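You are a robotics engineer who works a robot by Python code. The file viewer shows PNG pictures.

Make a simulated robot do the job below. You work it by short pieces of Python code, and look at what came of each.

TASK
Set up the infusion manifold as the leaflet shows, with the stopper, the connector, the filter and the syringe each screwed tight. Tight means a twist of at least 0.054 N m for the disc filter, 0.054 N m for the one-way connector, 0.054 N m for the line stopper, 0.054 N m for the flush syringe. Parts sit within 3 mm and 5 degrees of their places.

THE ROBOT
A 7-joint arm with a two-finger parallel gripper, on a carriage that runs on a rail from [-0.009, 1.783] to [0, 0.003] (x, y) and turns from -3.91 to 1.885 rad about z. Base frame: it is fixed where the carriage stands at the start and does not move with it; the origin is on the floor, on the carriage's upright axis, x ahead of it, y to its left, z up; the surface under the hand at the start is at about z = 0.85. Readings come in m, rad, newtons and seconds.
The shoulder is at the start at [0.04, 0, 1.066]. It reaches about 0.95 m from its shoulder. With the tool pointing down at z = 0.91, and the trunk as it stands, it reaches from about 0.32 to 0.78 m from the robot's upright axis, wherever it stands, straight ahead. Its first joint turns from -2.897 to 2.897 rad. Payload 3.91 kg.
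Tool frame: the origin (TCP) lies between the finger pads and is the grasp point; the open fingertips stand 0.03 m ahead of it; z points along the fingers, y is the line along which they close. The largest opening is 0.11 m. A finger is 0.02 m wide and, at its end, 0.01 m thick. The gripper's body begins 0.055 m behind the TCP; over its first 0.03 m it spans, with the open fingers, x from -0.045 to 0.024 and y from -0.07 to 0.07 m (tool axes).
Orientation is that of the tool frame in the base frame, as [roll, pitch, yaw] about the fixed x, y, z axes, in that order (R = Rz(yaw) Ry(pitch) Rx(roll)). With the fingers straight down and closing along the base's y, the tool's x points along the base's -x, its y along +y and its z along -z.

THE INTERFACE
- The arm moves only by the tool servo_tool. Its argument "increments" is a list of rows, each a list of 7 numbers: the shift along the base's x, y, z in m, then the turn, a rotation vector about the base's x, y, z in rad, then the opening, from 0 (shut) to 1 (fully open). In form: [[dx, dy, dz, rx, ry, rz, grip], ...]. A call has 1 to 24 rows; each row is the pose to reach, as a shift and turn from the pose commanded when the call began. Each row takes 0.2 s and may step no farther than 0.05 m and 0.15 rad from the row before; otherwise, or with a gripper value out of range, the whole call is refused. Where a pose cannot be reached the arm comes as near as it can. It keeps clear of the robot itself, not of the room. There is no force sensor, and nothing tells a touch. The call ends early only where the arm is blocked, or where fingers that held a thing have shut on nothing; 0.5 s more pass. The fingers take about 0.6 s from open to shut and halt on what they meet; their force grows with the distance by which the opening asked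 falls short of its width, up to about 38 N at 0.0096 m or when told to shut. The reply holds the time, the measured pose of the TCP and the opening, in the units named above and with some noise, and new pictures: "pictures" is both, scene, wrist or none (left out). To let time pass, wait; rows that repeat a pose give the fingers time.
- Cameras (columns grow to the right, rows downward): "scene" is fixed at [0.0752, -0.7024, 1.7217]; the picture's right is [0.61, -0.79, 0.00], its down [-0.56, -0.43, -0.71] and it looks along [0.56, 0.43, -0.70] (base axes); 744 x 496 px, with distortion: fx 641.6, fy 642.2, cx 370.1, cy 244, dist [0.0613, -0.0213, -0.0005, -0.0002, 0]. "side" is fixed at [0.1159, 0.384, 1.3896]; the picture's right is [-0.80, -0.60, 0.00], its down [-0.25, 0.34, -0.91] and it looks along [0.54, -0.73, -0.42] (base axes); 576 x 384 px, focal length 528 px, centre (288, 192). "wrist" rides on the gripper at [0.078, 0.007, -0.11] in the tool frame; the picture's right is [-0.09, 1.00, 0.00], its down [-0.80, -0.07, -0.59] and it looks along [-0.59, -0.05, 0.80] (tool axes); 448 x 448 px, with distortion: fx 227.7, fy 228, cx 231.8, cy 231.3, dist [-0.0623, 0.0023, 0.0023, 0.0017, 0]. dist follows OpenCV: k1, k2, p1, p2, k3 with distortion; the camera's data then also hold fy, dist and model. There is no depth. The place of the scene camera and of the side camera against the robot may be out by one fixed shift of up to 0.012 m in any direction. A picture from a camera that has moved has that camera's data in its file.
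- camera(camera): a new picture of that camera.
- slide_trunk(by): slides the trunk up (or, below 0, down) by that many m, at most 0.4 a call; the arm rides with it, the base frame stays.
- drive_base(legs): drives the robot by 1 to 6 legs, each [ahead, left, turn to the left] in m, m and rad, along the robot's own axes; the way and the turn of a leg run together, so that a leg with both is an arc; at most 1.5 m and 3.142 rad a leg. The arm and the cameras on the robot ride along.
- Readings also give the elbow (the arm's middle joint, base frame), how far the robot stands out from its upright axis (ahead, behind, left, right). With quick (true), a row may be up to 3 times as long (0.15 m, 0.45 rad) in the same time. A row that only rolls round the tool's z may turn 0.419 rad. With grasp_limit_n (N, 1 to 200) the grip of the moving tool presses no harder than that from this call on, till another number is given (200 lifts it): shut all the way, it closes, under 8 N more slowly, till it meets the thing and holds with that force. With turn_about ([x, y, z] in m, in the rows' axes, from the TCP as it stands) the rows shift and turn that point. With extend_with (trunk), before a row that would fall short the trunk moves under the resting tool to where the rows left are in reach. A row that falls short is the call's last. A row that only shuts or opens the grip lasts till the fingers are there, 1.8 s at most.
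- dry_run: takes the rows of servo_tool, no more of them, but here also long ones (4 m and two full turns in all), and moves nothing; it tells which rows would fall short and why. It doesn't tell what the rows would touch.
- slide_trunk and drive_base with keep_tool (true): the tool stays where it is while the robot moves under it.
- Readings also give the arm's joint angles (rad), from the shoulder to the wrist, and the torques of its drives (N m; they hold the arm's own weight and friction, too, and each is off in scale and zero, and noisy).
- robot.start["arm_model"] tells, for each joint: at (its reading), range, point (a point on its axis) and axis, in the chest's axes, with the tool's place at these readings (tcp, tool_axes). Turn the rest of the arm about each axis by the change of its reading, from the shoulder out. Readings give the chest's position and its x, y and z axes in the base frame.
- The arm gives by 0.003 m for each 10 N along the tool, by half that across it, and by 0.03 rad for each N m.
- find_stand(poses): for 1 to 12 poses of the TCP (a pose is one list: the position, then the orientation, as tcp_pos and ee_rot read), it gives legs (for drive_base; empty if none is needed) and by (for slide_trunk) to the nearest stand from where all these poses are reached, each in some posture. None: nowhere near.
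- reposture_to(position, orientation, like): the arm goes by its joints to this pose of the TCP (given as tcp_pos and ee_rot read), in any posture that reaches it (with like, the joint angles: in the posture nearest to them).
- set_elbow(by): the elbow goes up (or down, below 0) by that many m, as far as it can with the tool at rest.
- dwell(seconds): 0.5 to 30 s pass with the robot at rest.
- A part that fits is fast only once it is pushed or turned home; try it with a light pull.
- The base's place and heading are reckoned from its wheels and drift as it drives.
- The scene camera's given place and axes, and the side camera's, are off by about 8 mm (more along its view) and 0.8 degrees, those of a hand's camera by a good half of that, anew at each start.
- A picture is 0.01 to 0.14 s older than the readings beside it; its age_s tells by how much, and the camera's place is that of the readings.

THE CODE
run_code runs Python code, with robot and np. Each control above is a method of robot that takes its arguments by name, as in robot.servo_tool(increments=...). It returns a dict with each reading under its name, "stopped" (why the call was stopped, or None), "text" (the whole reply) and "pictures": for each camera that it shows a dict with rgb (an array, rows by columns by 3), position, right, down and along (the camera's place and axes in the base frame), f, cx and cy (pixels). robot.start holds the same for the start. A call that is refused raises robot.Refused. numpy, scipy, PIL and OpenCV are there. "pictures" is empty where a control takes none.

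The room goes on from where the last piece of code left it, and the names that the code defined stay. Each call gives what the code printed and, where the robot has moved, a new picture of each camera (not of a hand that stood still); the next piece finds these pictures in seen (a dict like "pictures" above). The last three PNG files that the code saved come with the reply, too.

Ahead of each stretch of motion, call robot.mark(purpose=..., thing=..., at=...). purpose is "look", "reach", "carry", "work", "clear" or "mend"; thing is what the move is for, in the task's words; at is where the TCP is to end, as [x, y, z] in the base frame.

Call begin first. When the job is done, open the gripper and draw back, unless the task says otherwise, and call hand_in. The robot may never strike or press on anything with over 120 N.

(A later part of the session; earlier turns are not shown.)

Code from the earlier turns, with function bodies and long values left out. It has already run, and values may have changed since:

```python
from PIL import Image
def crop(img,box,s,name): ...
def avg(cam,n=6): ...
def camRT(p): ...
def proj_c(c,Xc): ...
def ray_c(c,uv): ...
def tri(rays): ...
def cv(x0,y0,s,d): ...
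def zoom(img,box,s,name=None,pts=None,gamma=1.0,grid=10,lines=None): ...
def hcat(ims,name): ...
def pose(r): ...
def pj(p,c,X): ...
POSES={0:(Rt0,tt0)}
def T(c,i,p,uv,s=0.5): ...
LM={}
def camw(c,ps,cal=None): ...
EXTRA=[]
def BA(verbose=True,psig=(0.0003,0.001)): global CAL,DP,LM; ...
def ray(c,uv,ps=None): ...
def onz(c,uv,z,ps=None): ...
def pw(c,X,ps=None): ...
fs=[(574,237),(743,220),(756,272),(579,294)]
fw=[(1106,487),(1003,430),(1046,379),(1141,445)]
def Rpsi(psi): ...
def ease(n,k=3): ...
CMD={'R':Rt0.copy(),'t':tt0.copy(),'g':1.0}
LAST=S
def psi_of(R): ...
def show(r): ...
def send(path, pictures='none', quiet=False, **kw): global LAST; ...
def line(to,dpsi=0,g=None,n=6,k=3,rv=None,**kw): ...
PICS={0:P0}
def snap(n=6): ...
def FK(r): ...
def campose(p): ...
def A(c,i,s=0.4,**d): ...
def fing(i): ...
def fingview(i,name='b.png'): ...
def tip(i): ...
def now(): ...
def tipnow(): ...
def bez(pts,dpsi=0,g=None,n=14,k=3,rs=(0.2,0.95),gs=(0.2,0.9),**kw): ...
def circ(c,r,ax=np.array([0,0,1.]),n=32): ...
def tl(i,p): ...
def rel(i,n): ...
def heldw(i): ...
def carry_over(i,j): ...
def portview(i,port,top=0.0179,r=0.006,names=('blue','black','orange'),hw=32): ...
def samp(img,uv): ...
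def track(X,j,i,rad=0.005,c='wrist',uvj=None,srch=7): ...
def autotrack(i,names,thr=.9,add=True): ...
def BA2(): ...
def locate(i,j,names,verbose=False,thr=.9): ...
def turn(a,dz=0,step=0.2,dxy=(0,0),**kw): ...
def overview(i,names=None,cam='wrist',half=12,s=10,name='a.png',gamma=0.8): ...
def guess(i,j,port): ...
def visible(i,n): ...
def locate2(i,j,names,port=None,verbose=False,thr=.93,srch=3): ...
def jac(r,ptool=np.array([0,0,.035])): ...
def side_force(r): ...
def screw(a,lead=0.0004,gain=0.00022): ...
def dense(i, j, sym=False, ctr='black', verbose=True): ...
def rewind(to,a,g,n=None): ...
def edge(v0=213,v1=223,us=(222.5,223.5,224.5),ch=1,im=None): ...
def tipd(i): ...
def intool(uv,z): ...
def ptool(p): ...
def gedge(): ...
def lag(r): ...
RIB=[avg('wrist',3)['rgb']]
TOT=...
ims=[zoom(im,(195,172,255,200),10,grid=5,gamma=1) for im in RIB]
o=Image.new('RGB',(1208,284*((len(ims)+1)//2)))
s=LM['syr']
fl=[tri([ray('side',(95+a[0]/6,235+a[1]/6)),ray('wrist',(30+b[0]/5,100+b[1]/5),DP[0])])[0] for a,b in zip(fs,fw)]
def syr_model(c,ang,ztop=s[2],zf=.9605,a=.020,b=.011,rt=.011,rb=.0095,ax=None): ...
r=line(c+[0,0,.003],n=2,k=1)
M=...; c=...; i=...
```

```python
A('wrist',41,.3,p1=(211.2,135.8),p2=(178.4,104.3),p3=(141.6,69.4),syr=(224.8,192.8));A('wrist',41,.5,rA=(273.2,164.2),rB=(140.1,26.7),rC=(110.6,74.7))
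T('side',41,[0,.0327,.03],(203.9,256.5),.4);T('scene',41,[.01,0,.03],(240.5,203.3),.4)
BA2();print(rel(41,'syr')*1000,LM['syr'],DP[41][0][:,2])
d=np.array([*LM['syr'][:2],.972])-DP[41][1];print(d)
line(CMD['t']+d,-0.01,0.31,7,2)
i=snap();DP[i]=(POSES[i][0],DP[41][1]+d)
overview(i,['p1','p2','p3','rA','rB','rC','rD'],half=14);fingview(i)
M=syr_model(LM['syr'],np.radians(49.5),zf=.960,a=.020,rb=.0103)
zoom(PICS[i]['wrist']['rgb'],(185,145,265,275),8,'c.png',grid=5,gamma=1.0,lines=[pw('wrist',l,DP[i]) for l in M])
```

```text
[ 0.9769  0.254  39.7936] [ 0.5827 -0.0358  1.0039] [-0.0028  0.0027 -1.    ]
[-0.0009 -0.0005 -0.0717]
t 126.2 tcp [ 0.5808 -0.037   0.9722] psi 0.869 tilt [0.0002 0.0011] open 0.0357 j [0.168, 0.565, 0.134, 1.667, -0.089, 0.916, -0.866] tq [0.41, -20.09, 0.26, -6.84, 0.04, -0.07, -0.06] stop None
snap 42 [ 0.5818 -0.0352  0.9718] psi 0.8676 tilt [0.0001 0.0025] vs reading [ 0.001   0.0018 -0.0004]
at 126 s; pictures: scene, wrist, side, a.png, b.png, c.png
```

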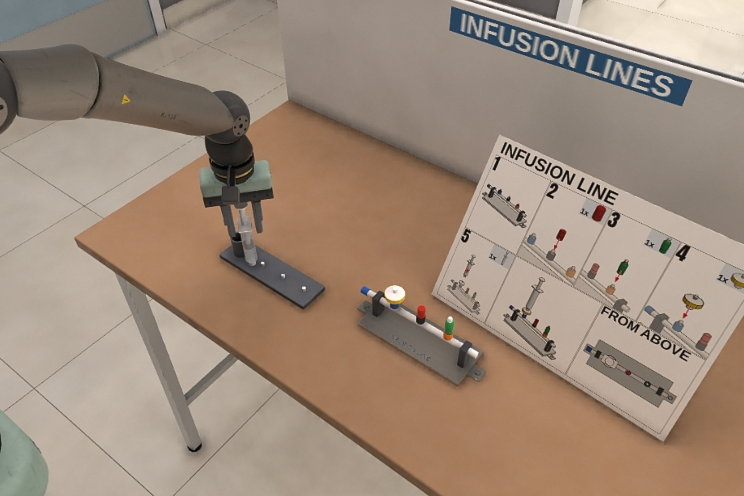

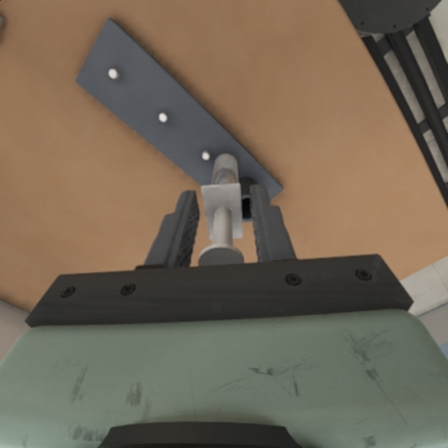

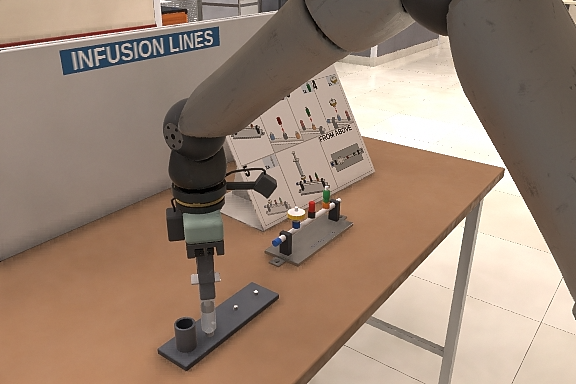

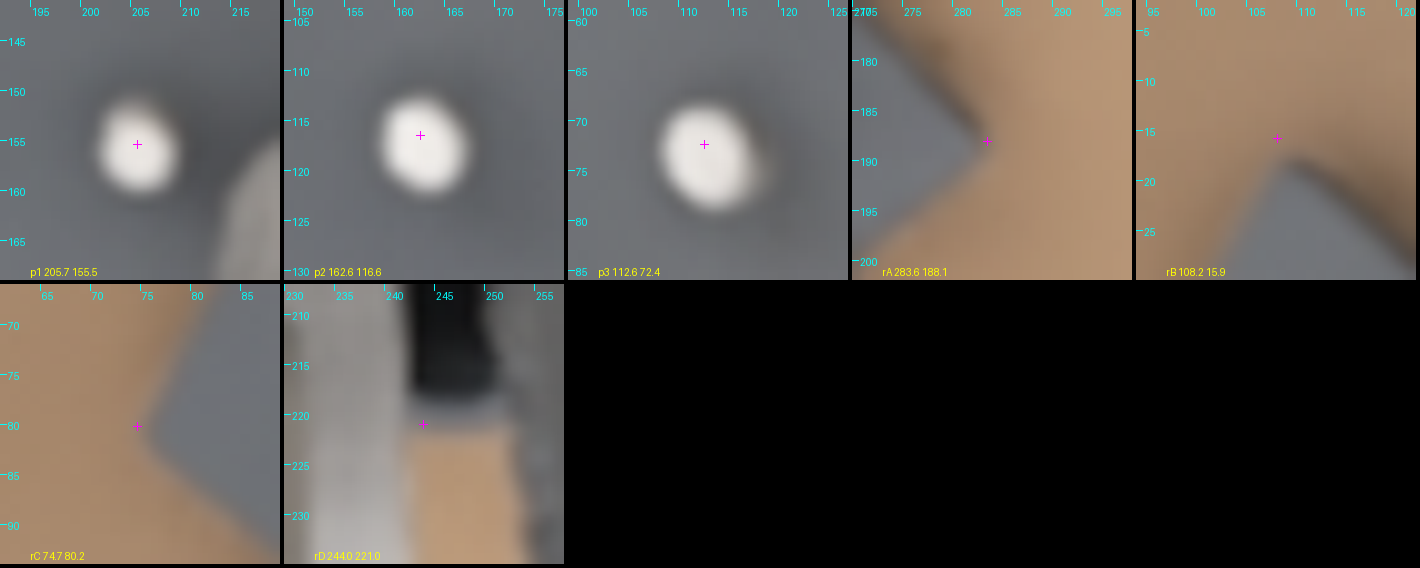

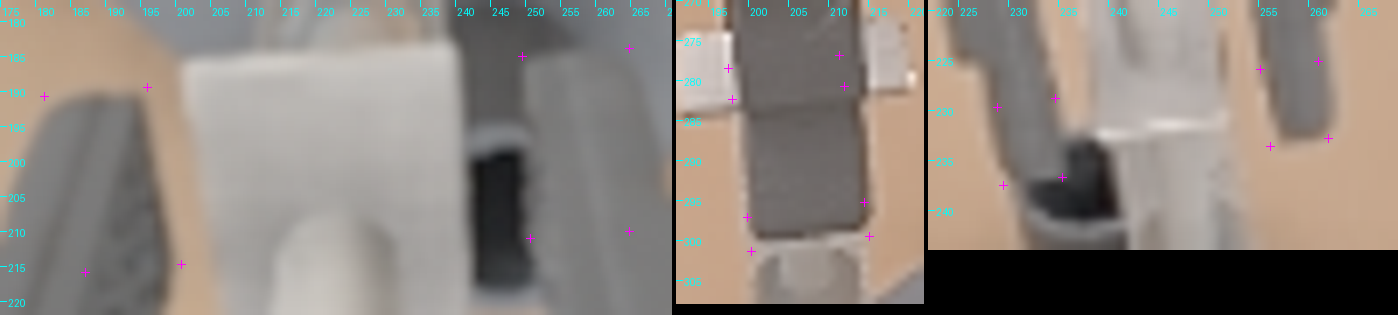

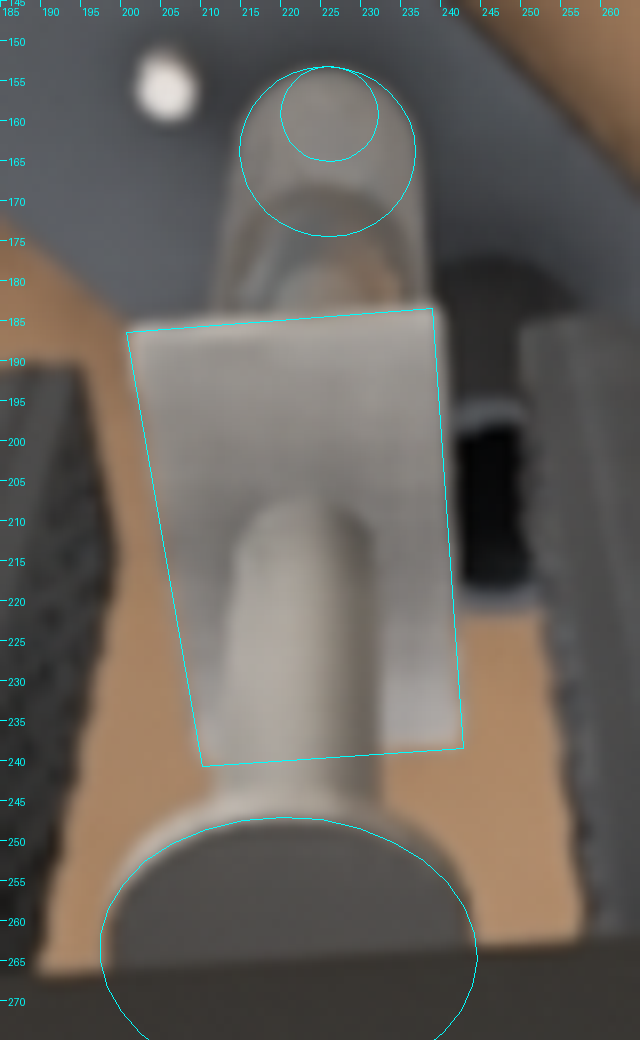

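```python
r=send([(CMD['t'],[0,0,0],.24),(CMD['t'],[0,0,0],0)],grasp_limit_n=9)
i=snap()
hcat([zoom(PICS[j]['wrist']['rgb'],(185,145,265,275),8,grid=5,gamma=1.0,lines=[pw('wrist',l,DP[42]) for l in M]) for j in(42,43)],'a.png')
LM['ft']=LM['blue']+[0,0,.0215];LM['fdm']=LM['blue']+[0,0,.0117]
Lf=[circ(LM['ft'],.003),circ(LM['fdm'],.016)]
DP[40]=POSES[40]
hcat([zoom(PICS[41]['side']['rgb'],(282,198,312,232),16,grid=5,gamma=1.2,lines=[pw('side',l) for l in Lf]),zoom(PICS[41]['scene']['rgb'],(380,280,410,314),16,grid=5,gamma=1.2,lines=[pw('scene',l) for l in Lf]),zoom(PICS[40]['wrist']['rgb'],(195,150,255,215),9,grid=5,gamma=1.2,lines=[pw('wrist',l,DP[40]) for l in Lf])],'b.png')
```

```text
t 127.5 tcp [ 0.5819 -0.0345  0.9721] psi 0.869 tilt [0.0002 0.0011] open 0.0223 j [0.168, 0.567, 0.134, 1.667, -0.089, 0.915, -0.866] tq [0.89, -20.7, 0.14, -7.39, 0.13, 0.03, -0.13] stop None
snap 43 [ 0.5822 -0.0346  0.9709] psi 0.8676 tilt [-0.001   0.0017] vs reading [ 0.0003 -0.0001 -0.0012]
at 128 s; pictures: scene, wrist, side, a.png, b.png
```

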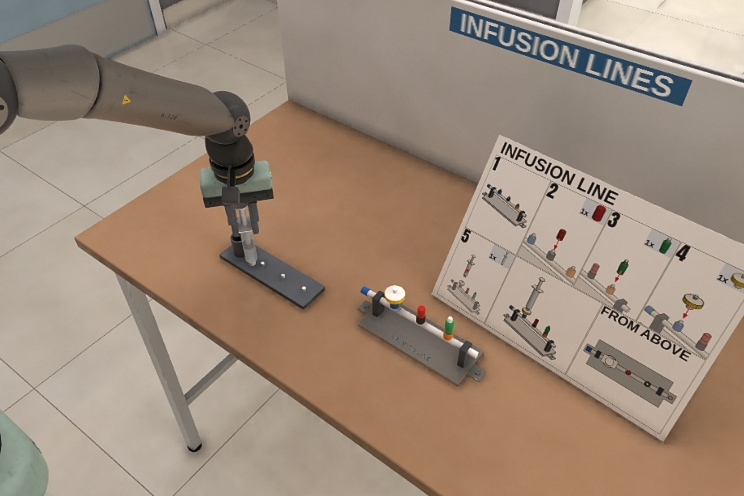

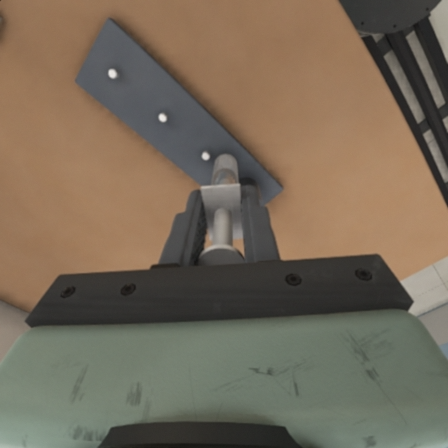

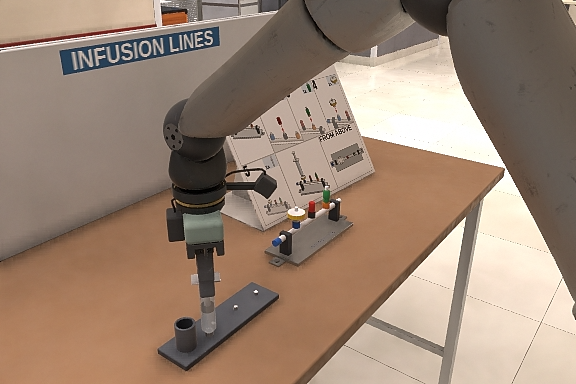

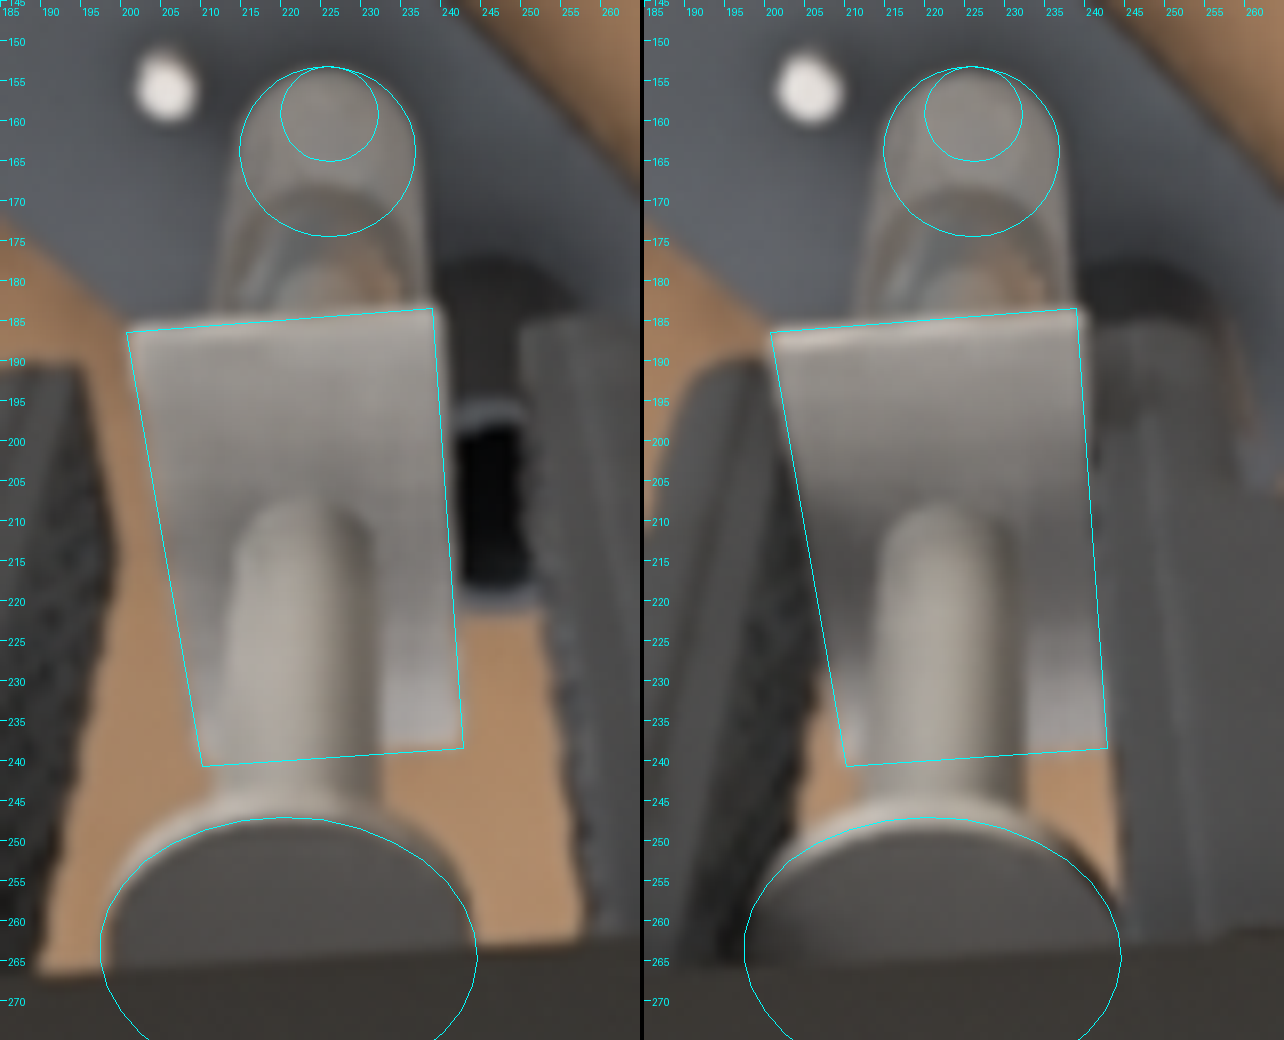

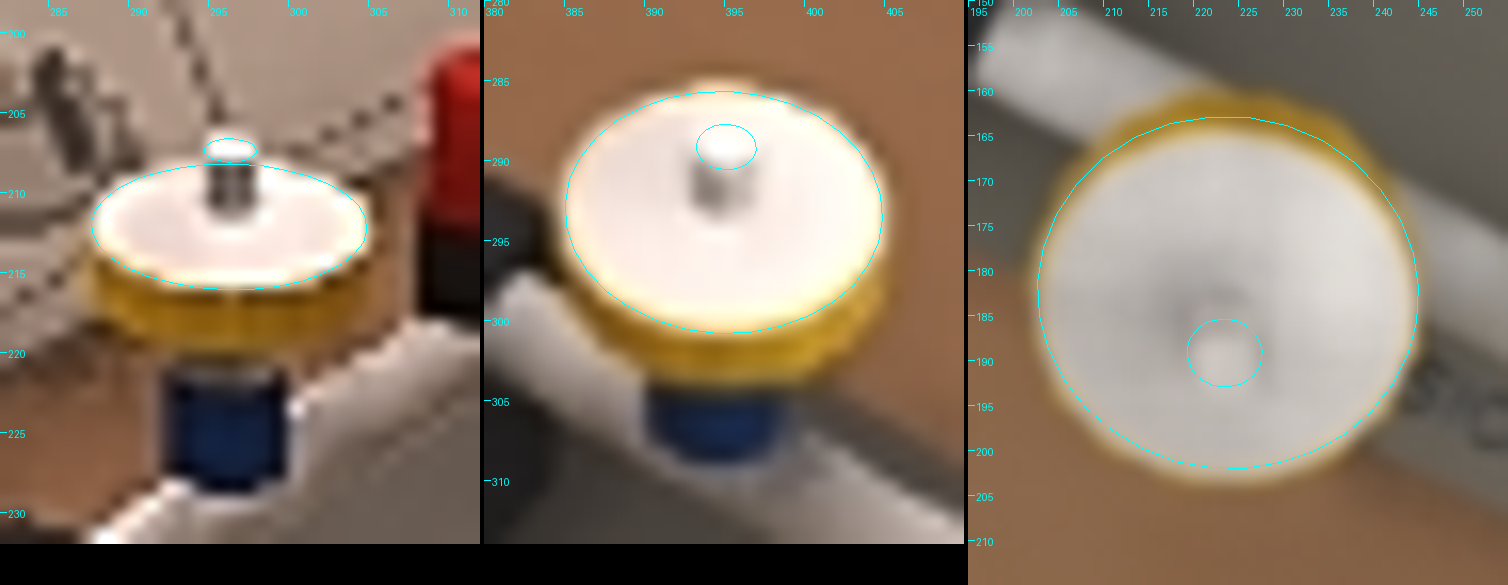

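```python
ft,fdm=LM['ft']-LM['blue'],LM['fdm']-LM['blue']
A('wrist',42,.3,p1=(205.8,156.6),p2=(163.0,117.8),p3=(112.8,73.7));A('wrist',42,.5,rA=(283.9,188.9),rB=(108.5,17.8),rC=(75.0,81.3))
T('side',42,[0,.0278,.03],(208.0,299.9),.4)
A('side',41,.3,ft=(296.45,207.2),fdm=(296.35,212.0));A('scene',41,.3,ft=(395.1,288.9),fdm=(394.95,293.0))
EXTRA.append(lambda L:np.r_[(L['ft']-L['blue'])[:2]/.0002,(L['fdm']-L['blue'])[:2]/.0002])
BA2();print(LM['ft'],LM['fdm'],LM['syr'],LM['rA'][2],DP[42][0][:,2])
HELD=(np.array([*LM['syr'][:2],LM['rA'][2]])-DP[42][1])@DP[42][0];print(HELD,rel(42,'syr'))
OFFS=np.array([.003,.0008,.0006])
tgt=LM['ft']+[0,0,0.010]-Rpsi(1.65)@HELD-OFFS;c=CMD['t']
robot.mark(purpose='carry',thing='flush syringe',at=[0.633,-0.320,1.053])
path=bez([c+[0,0,.13],c+[0.005,-.02,.14],tgt+[0,0.02,.06],tgt+[0,0,.035],tgt],1.65-psi_of(CMD['R']),n=16,k=4,rs=(.2,.85))
send(path)
i=snap();DP[i]=(POSES[i][0],CMD['t']+OFFS)
overview(i,['stp','con','mB','mC','mA','mD','lf','rC','rB'],half=14,name='c.png')
def syrview(i):
    R,t=DP[i];ax=R[:,2];b=heldw(i)
    Ls=[circ(LM['ft'],.003),circ(LM['fdm'],.016),circ(b,.006,ax),circ(b-ax*.0136,.0103,ax),circ(b-ax*.05,.0103,ax)]
    hcat([zoom(PICS[i]['side']['rgb'],(280,165,312,225),14,grid=5,gamma=1,lines=[pw('side',l) for l in Ls]),zoom(PICS[i]['side']['rgb'],(280,165,312,225),14,grid=5,gamma=1),zoom(PICS[i]['scene']['rgb'],(380,248,412,308),14,grid=5,gamma=1,lines=[pw('scene',l) for l in Ls])],'a.png')
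    hcat([zoom(PICS[i]['wrist']['rgb'],(198,128,254,195),12,grid=5,gamma=1,lines=[pw('wrist',l,DP[i]) for l in Ls[:4]]),zoom(PICS[i]['wrist']['rgb'],(198,128,254,195),12,grid=5,gamma=1)],'b.png')
    print('fdm',pw('wrist',LM['fdm'],DP[i]),'err',(rel(i,'ft')-HELD)*1000)
syrview(i)
```

```text
[ 0.6333 -0.3202  0.9412] [ 0.6333 -0.3202  0.9311] [ 0.5826 -0.0357  1.0039] 0.8584423091205241 [-0.0009  0.0016 -1.    ]
[-0.0006 -0.0001  0.1133] [-0.0007  0.0001 -0.0321]
t 131.1 tcp [ 0.6324 -0.3206  1.066 ] psi 1.653 tilt [0.0014 0.0021] open 0.0223 j [0.592, 0.869, 0.229, 0.857, -0.173, 1.431, -2.072] tq [1.0, -27.57, 0.49, -8.4, 0.05, -0.1, -0.08] stop None
snap 44 [ 0.6343 -0.3199  1.0647] psi 1.6526 tilt [0.0013 0.0032] vs reading [ 0.0019  0.0007 -0.0013]
fdm [226.8353 153.5019] err [ 0.3861  0.1917 10.0013]
at 131 s; pictures: scene, wrist, side, c.png, a.png, b.png
```

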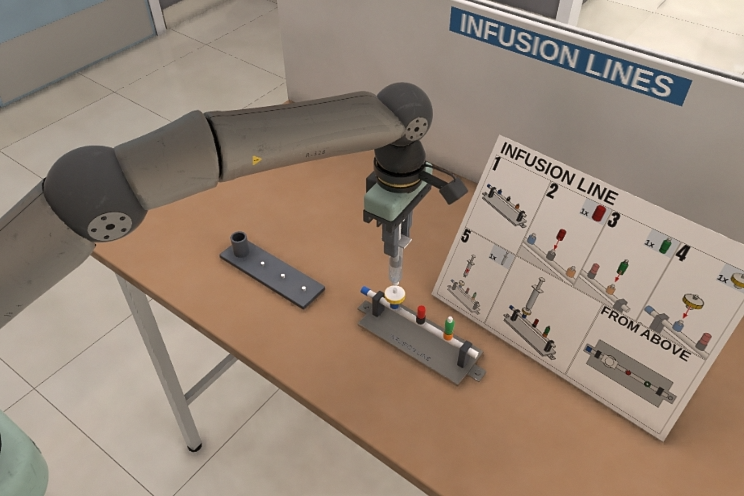

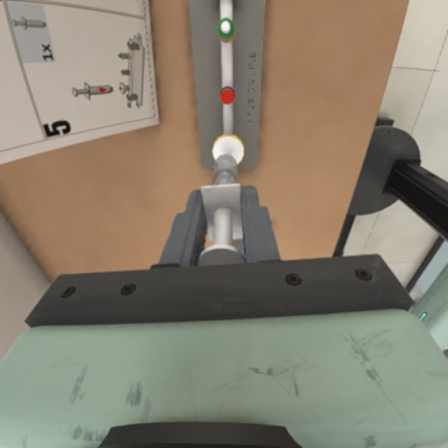

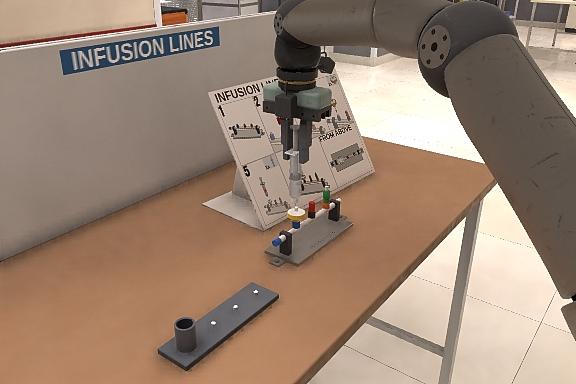

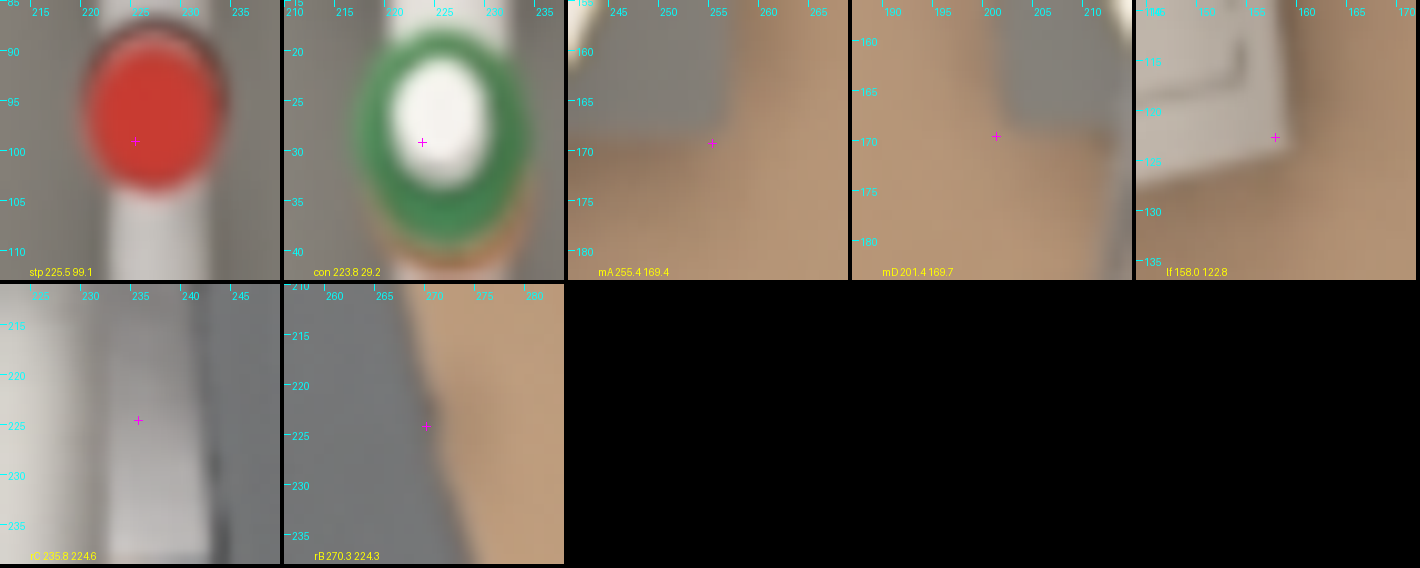

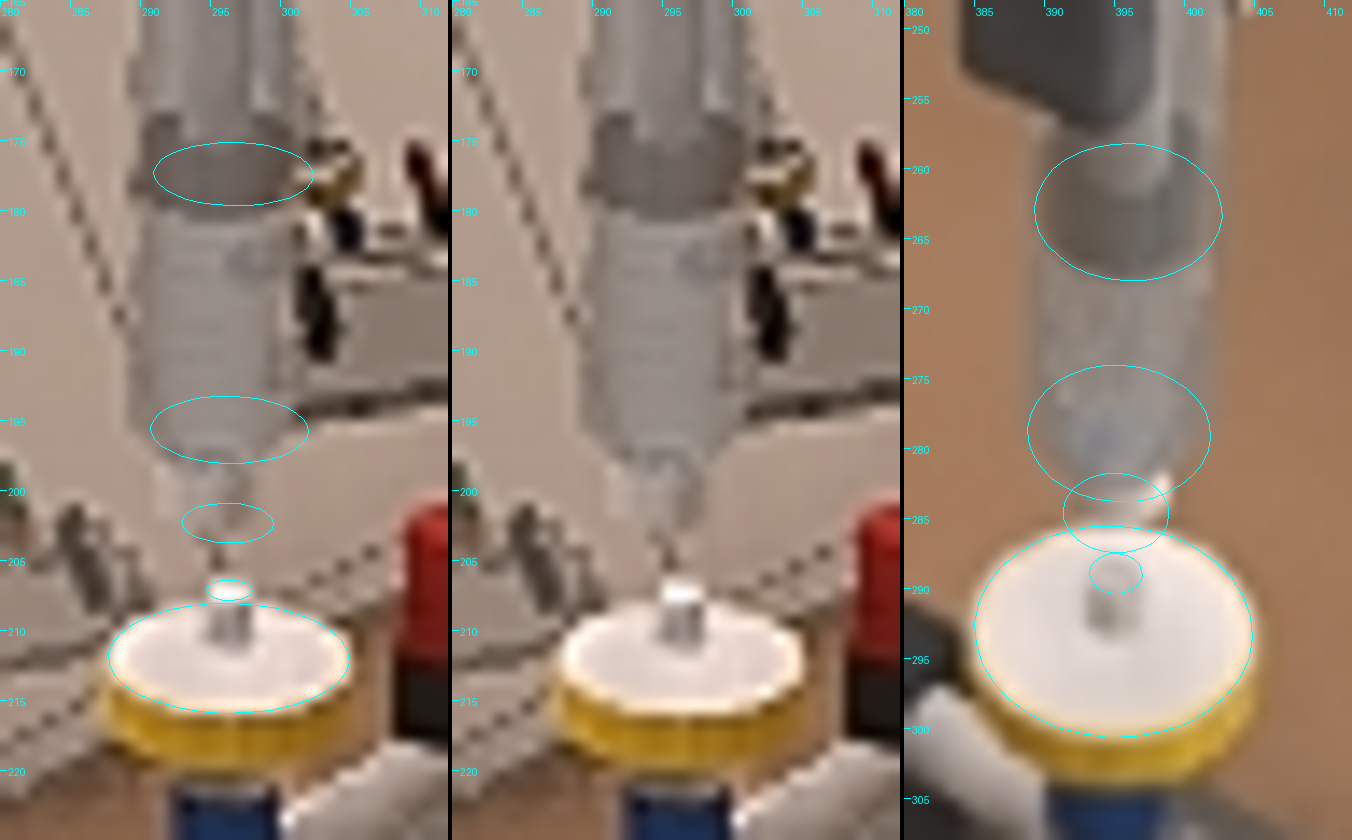

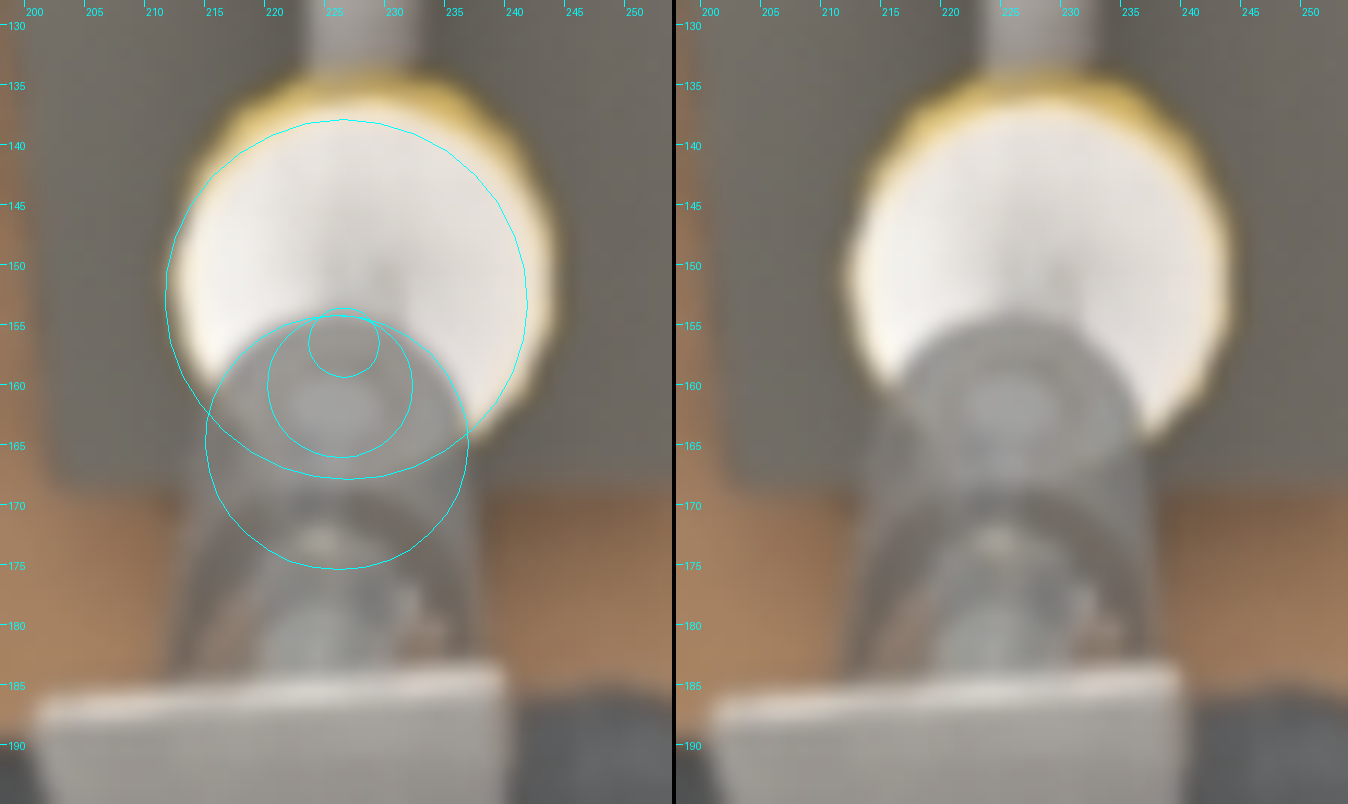

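```python
A('wrist',44,.3,fdm=(228.2,152.0),stp=(227.0,97.1),con=(225.5,26.1));A('wrist',44,.5,mA=(257.3,169.0),mD=(202.3,169.0))
T('side',44,HELD-[0,0,.0136],(294.95,195.6),.4);T('side',44,HELD-[0,0,.05],(295.3,177.4),.4);T('scene',44,HELD-[0,0,.0136],(395.25,278.3),.5)
BA2();e=rel(44,'ft')-HELD;print(e*1000,DP[44][0][:,2])
line(CMD['t']+CMD['R']@[e[0],e[1],e[2]-.002],n=3,k=2)
i=snap();SN=['stp','con','mA','mD','lf'];ob=locate2(i,44,SN,verbose=True,srch=6,thr=.9)
syrview(i)
```

```text
[1.9435 1.879  9.741 ] [ 0.002   0.0015 -1.    ]
t 131.9 tcp [ 0.6302 -0.323   1.0565] psi 1.653 tilt [0.0014 0.0021] open 0.0223 j [0.602, 0.866, 0.229, 0.883, -0.173, 1.407, -2.075] tq [0.87, -27.23, 0.71, -8.36, 0.08, -0.06, -0.07] stop None
snap 45 [ 0.6319 -0.323   1.0578] psi 1.6529 tilt [0.0027 0.0009] vs reading [0.0017 0.     0.0013]
   stp [223.7341 102.1701] q 0.992 [-0.7331  0.2186]
   con [221.4188  30.2738] q 0.992 [-0.9204 -0.039 ]
   mA [255.2653 172.8976] q 0.928 [-0.2473  0.2194]
   mD [200.3825 173.3887] q 0.983 [-0.2423  0.3863]
   lf [155.4668 125.9145] q 0.990 [-0.79    0.2745]
locate 45 5 corr [-0.0004 -0.0004 -0.0026 -0.0005 -0.0003 -0.0011] rms 0.08
fdm [225.466  157.7386] err [-1.2627 -1.2459  1.7319]
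at 132 s; pictures: scene, wrist, side, a.png, b.png
```

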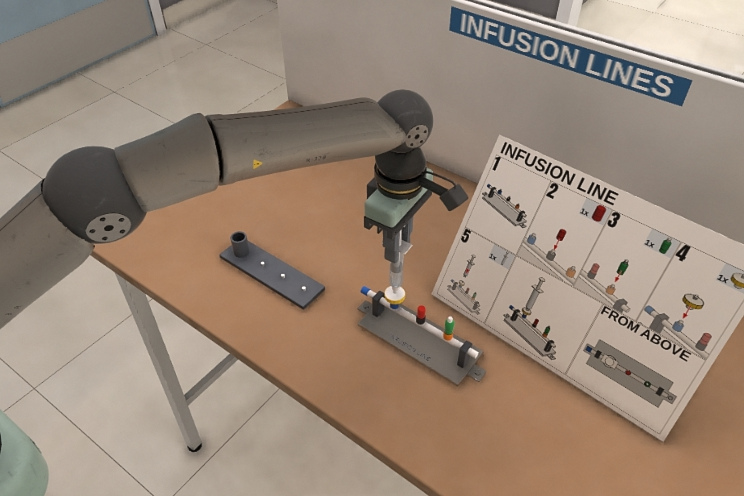

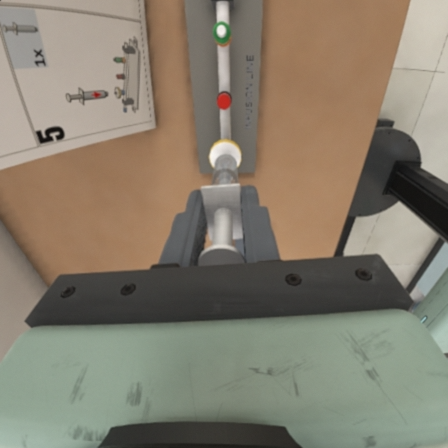

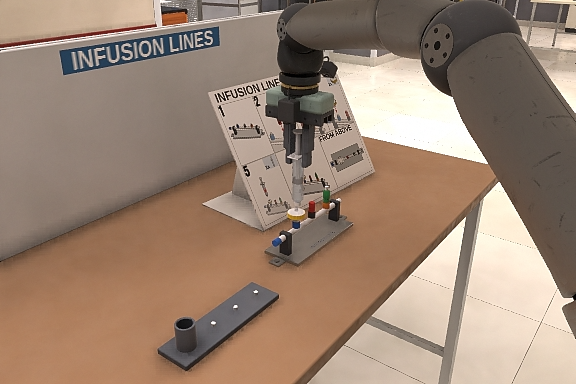

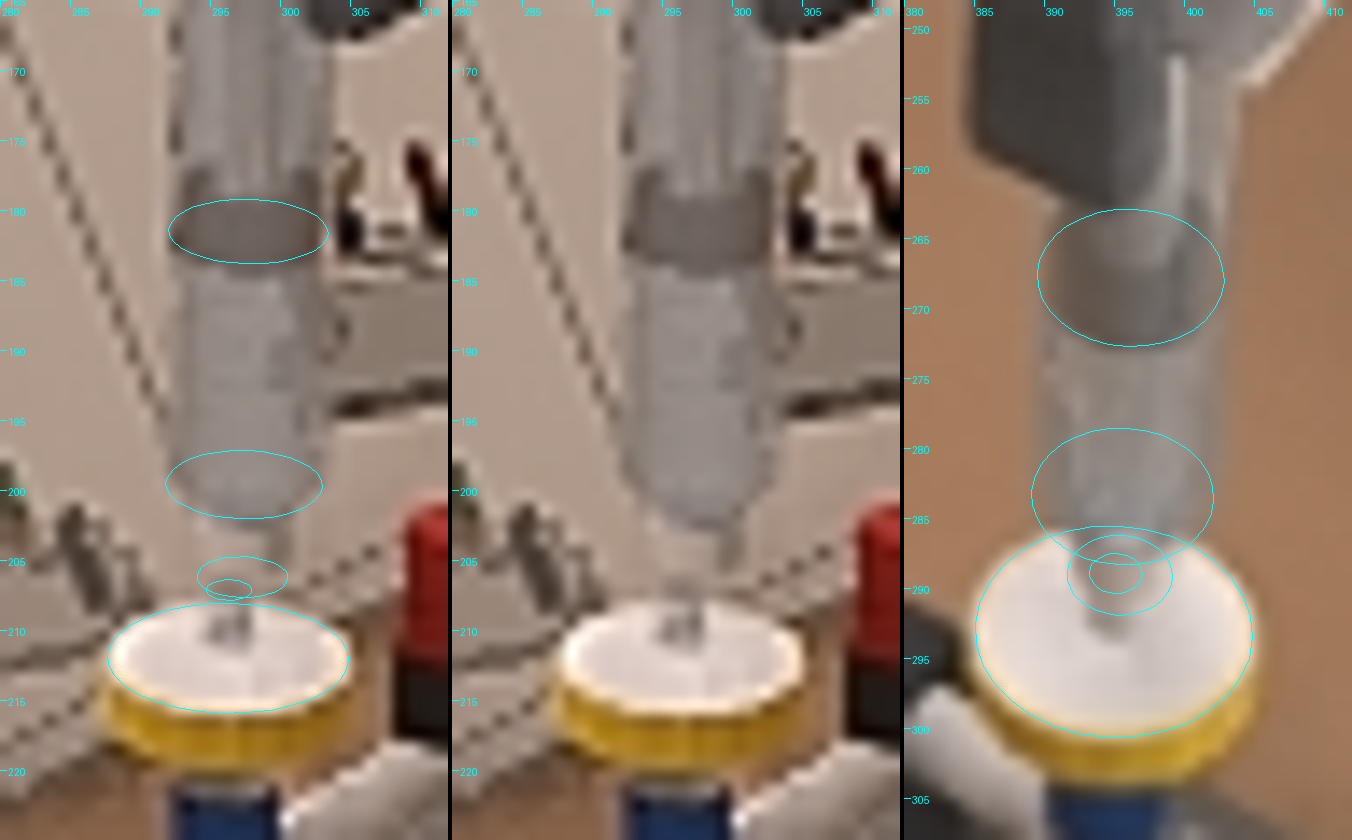

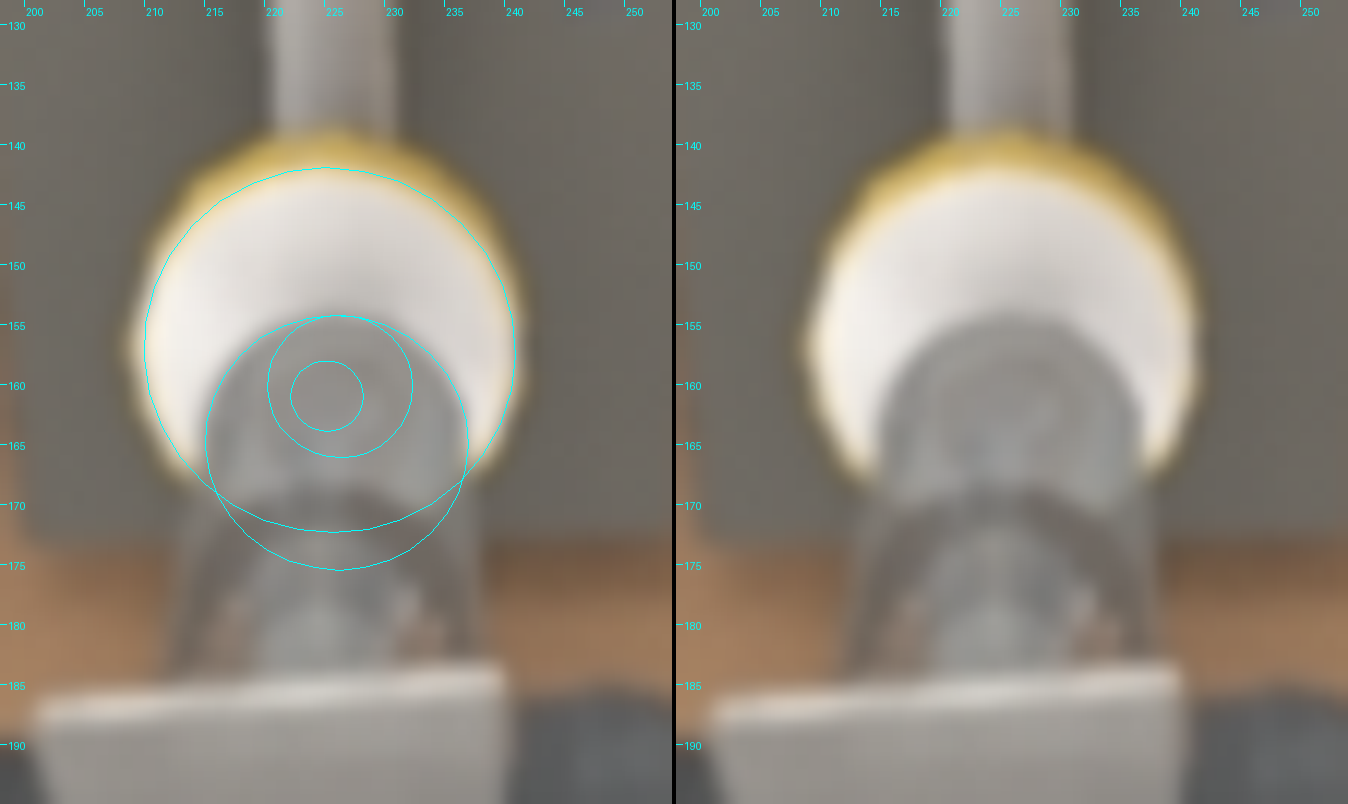

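```python
line(CMD['t']+CMD['R']@[-.0011,-.0010,.0005],n=2,k=1)
i=snap();ob=locate2(i,45,SN,srch=4,thr=.9);e=rel(i,'ft')-HELD;print(e*1000)
if np.linalg.norm(e[:2])<.0007:
    line(CMD['t']+CMD['R']@[e[0]*.6,e[1]*.6,e[2]+.0032],n=4,k=1)
    i=snap();ob=locate2(i,45,SN,srch=4,thr=.9)
syrview(i)
```

```text
t 132.5 tcp [ 0.6308 -0.3226  1.0568] psi 1.653 tilt [0.0014 0.0021] open 0.0223 j [0.599, 0.867, 0.229, 0.88, -0.173, 1.408, -2.075] tq [0.44, -26.5, 0.68, -8.68, 0.04, 0.04, -0.09] stop None
snap 46 [ 0.6319 -0.3216  1.0567] psi 1.6508 tilt [0.0021 0.0044] vs reading [ 0.0011  0.001  -0.0001]
locate 46 5 corr [-0.0021 -0.0006  0.0009  0.0006 -0.001   0.0007] rms 0.12
[-0.6691 -0.587   1.4334]
fdm [226.0345 157.1969] err [-0.6691 -0.587   1.4334]
at 133 s; pictures: scene, wrist, side, a.png, b.png
```

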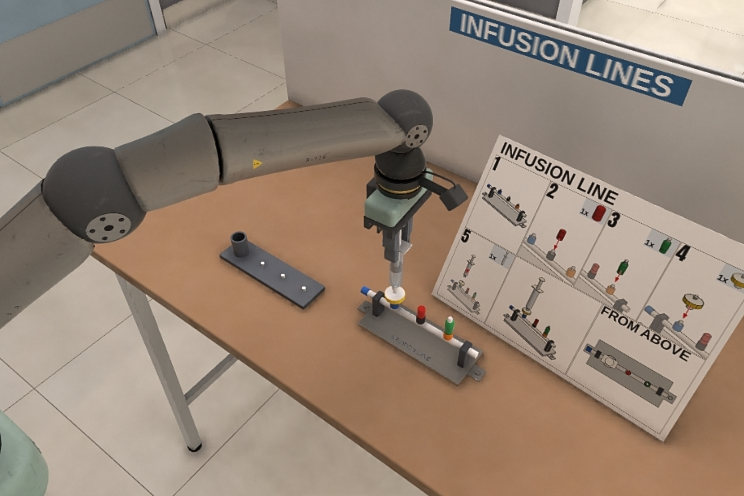

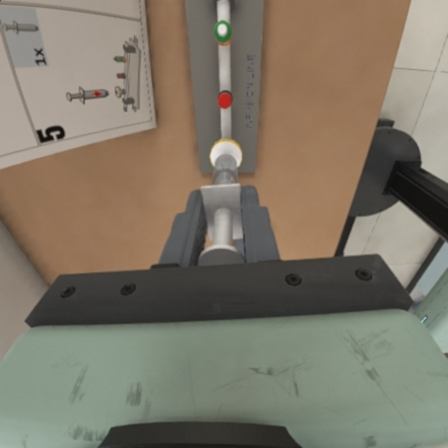

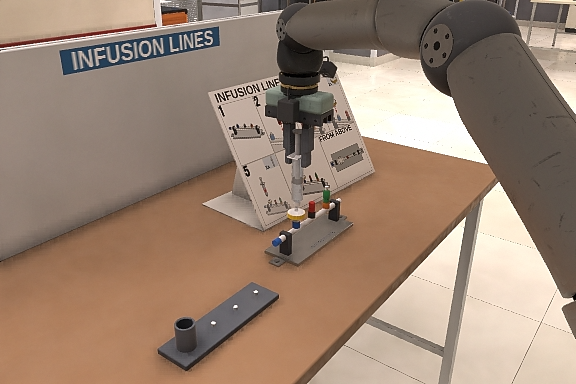

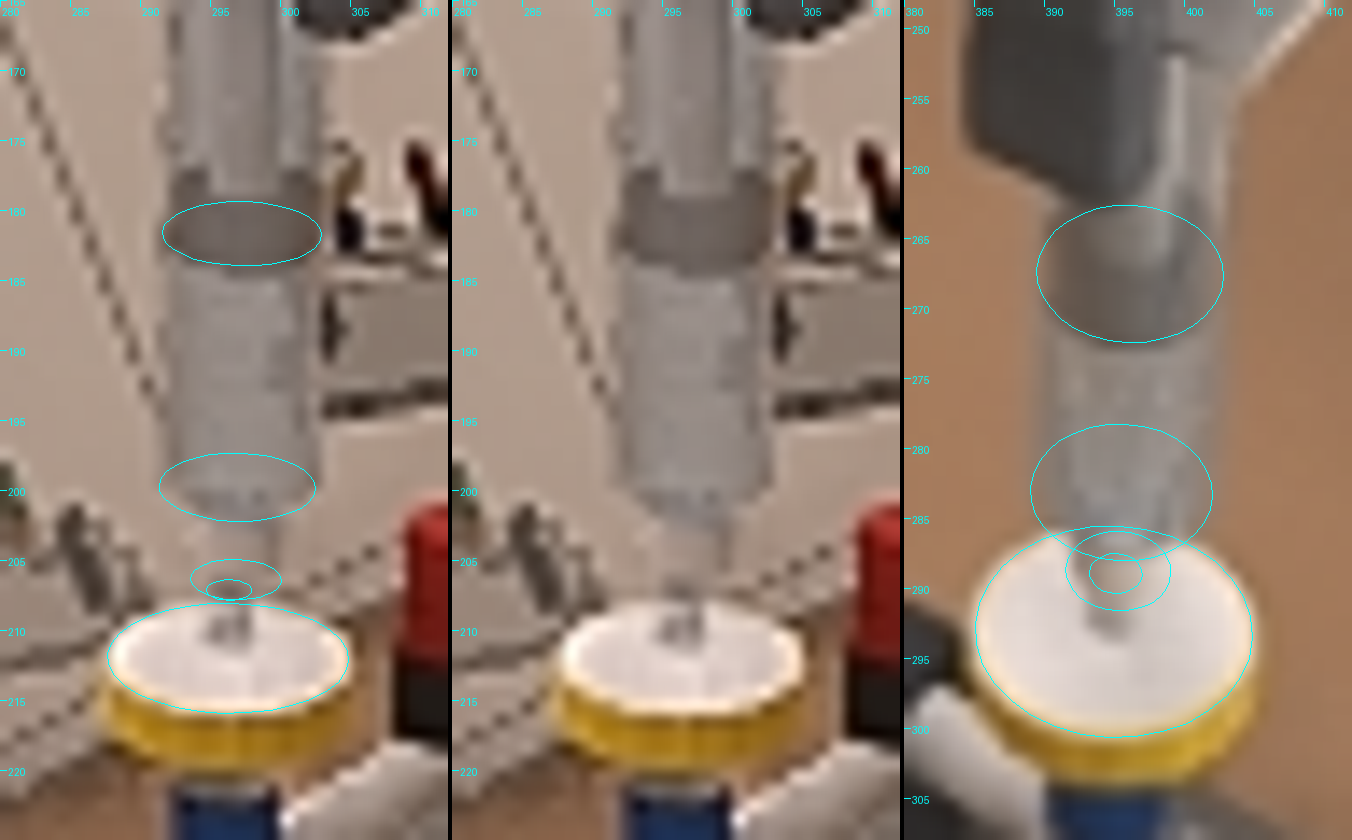

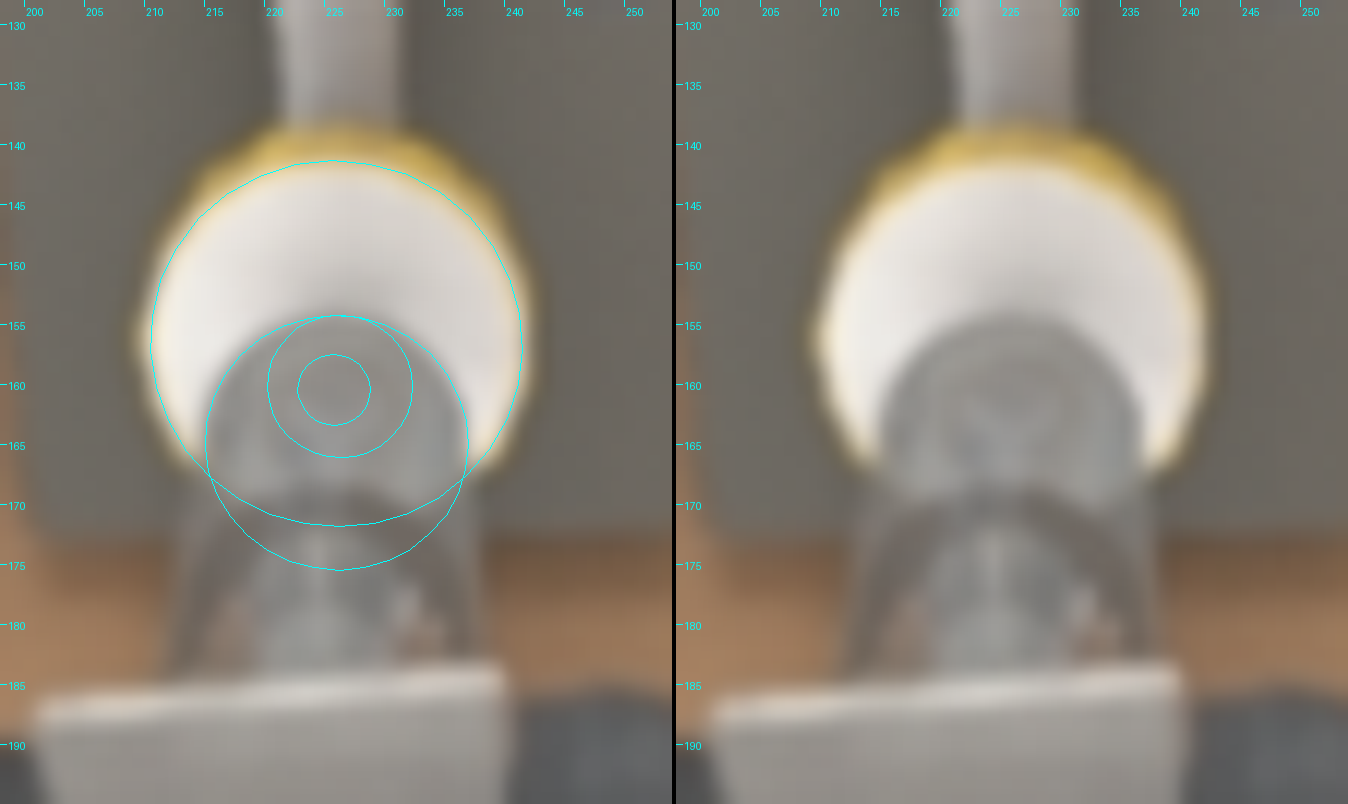

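```python
c=CMD['t']+CMD['R']@[-.0007,-.0007,0]
send([(c+[0,0,-z],[0,0,0],0) for z in(.0003,.0012,.0024,.0036,.0046)])
i=snap();ob=locate2(i,46,SN,srch=4,thr=.9);print(side_force(LAST))
syrview(i)
```

```text
t 133.7 tcp [ 0.6319 -0.3238  1.0515] psi 1.653 tilt [0.0001 0.004 ] open 0.0223 j [0.597, 0.873, 0.227, 0.885, -0.175, 1.401, -2.072] tq [0.15, -26.79, 0.6, -9.19, 0.05, -0.16, -0.08] stop None
snap 47 [ 0.6319 -0.3217  1.0537] psi 1.6529 tilt [0.0007 0.0044] vs reading [-0.      0.0021  0.0022]
locate 47 5 corr [ 0.0015  0.0004 -0.0031  0.0012  0.0005 -0.0014] rms 0.13
[ 0.3919 -0.1766]
fdm [226.8625 157.8411] err [ 0.0128  0.4348 -2.9961]
at 134 s; pictures: scene, wrist, side, a.png, b.png
```

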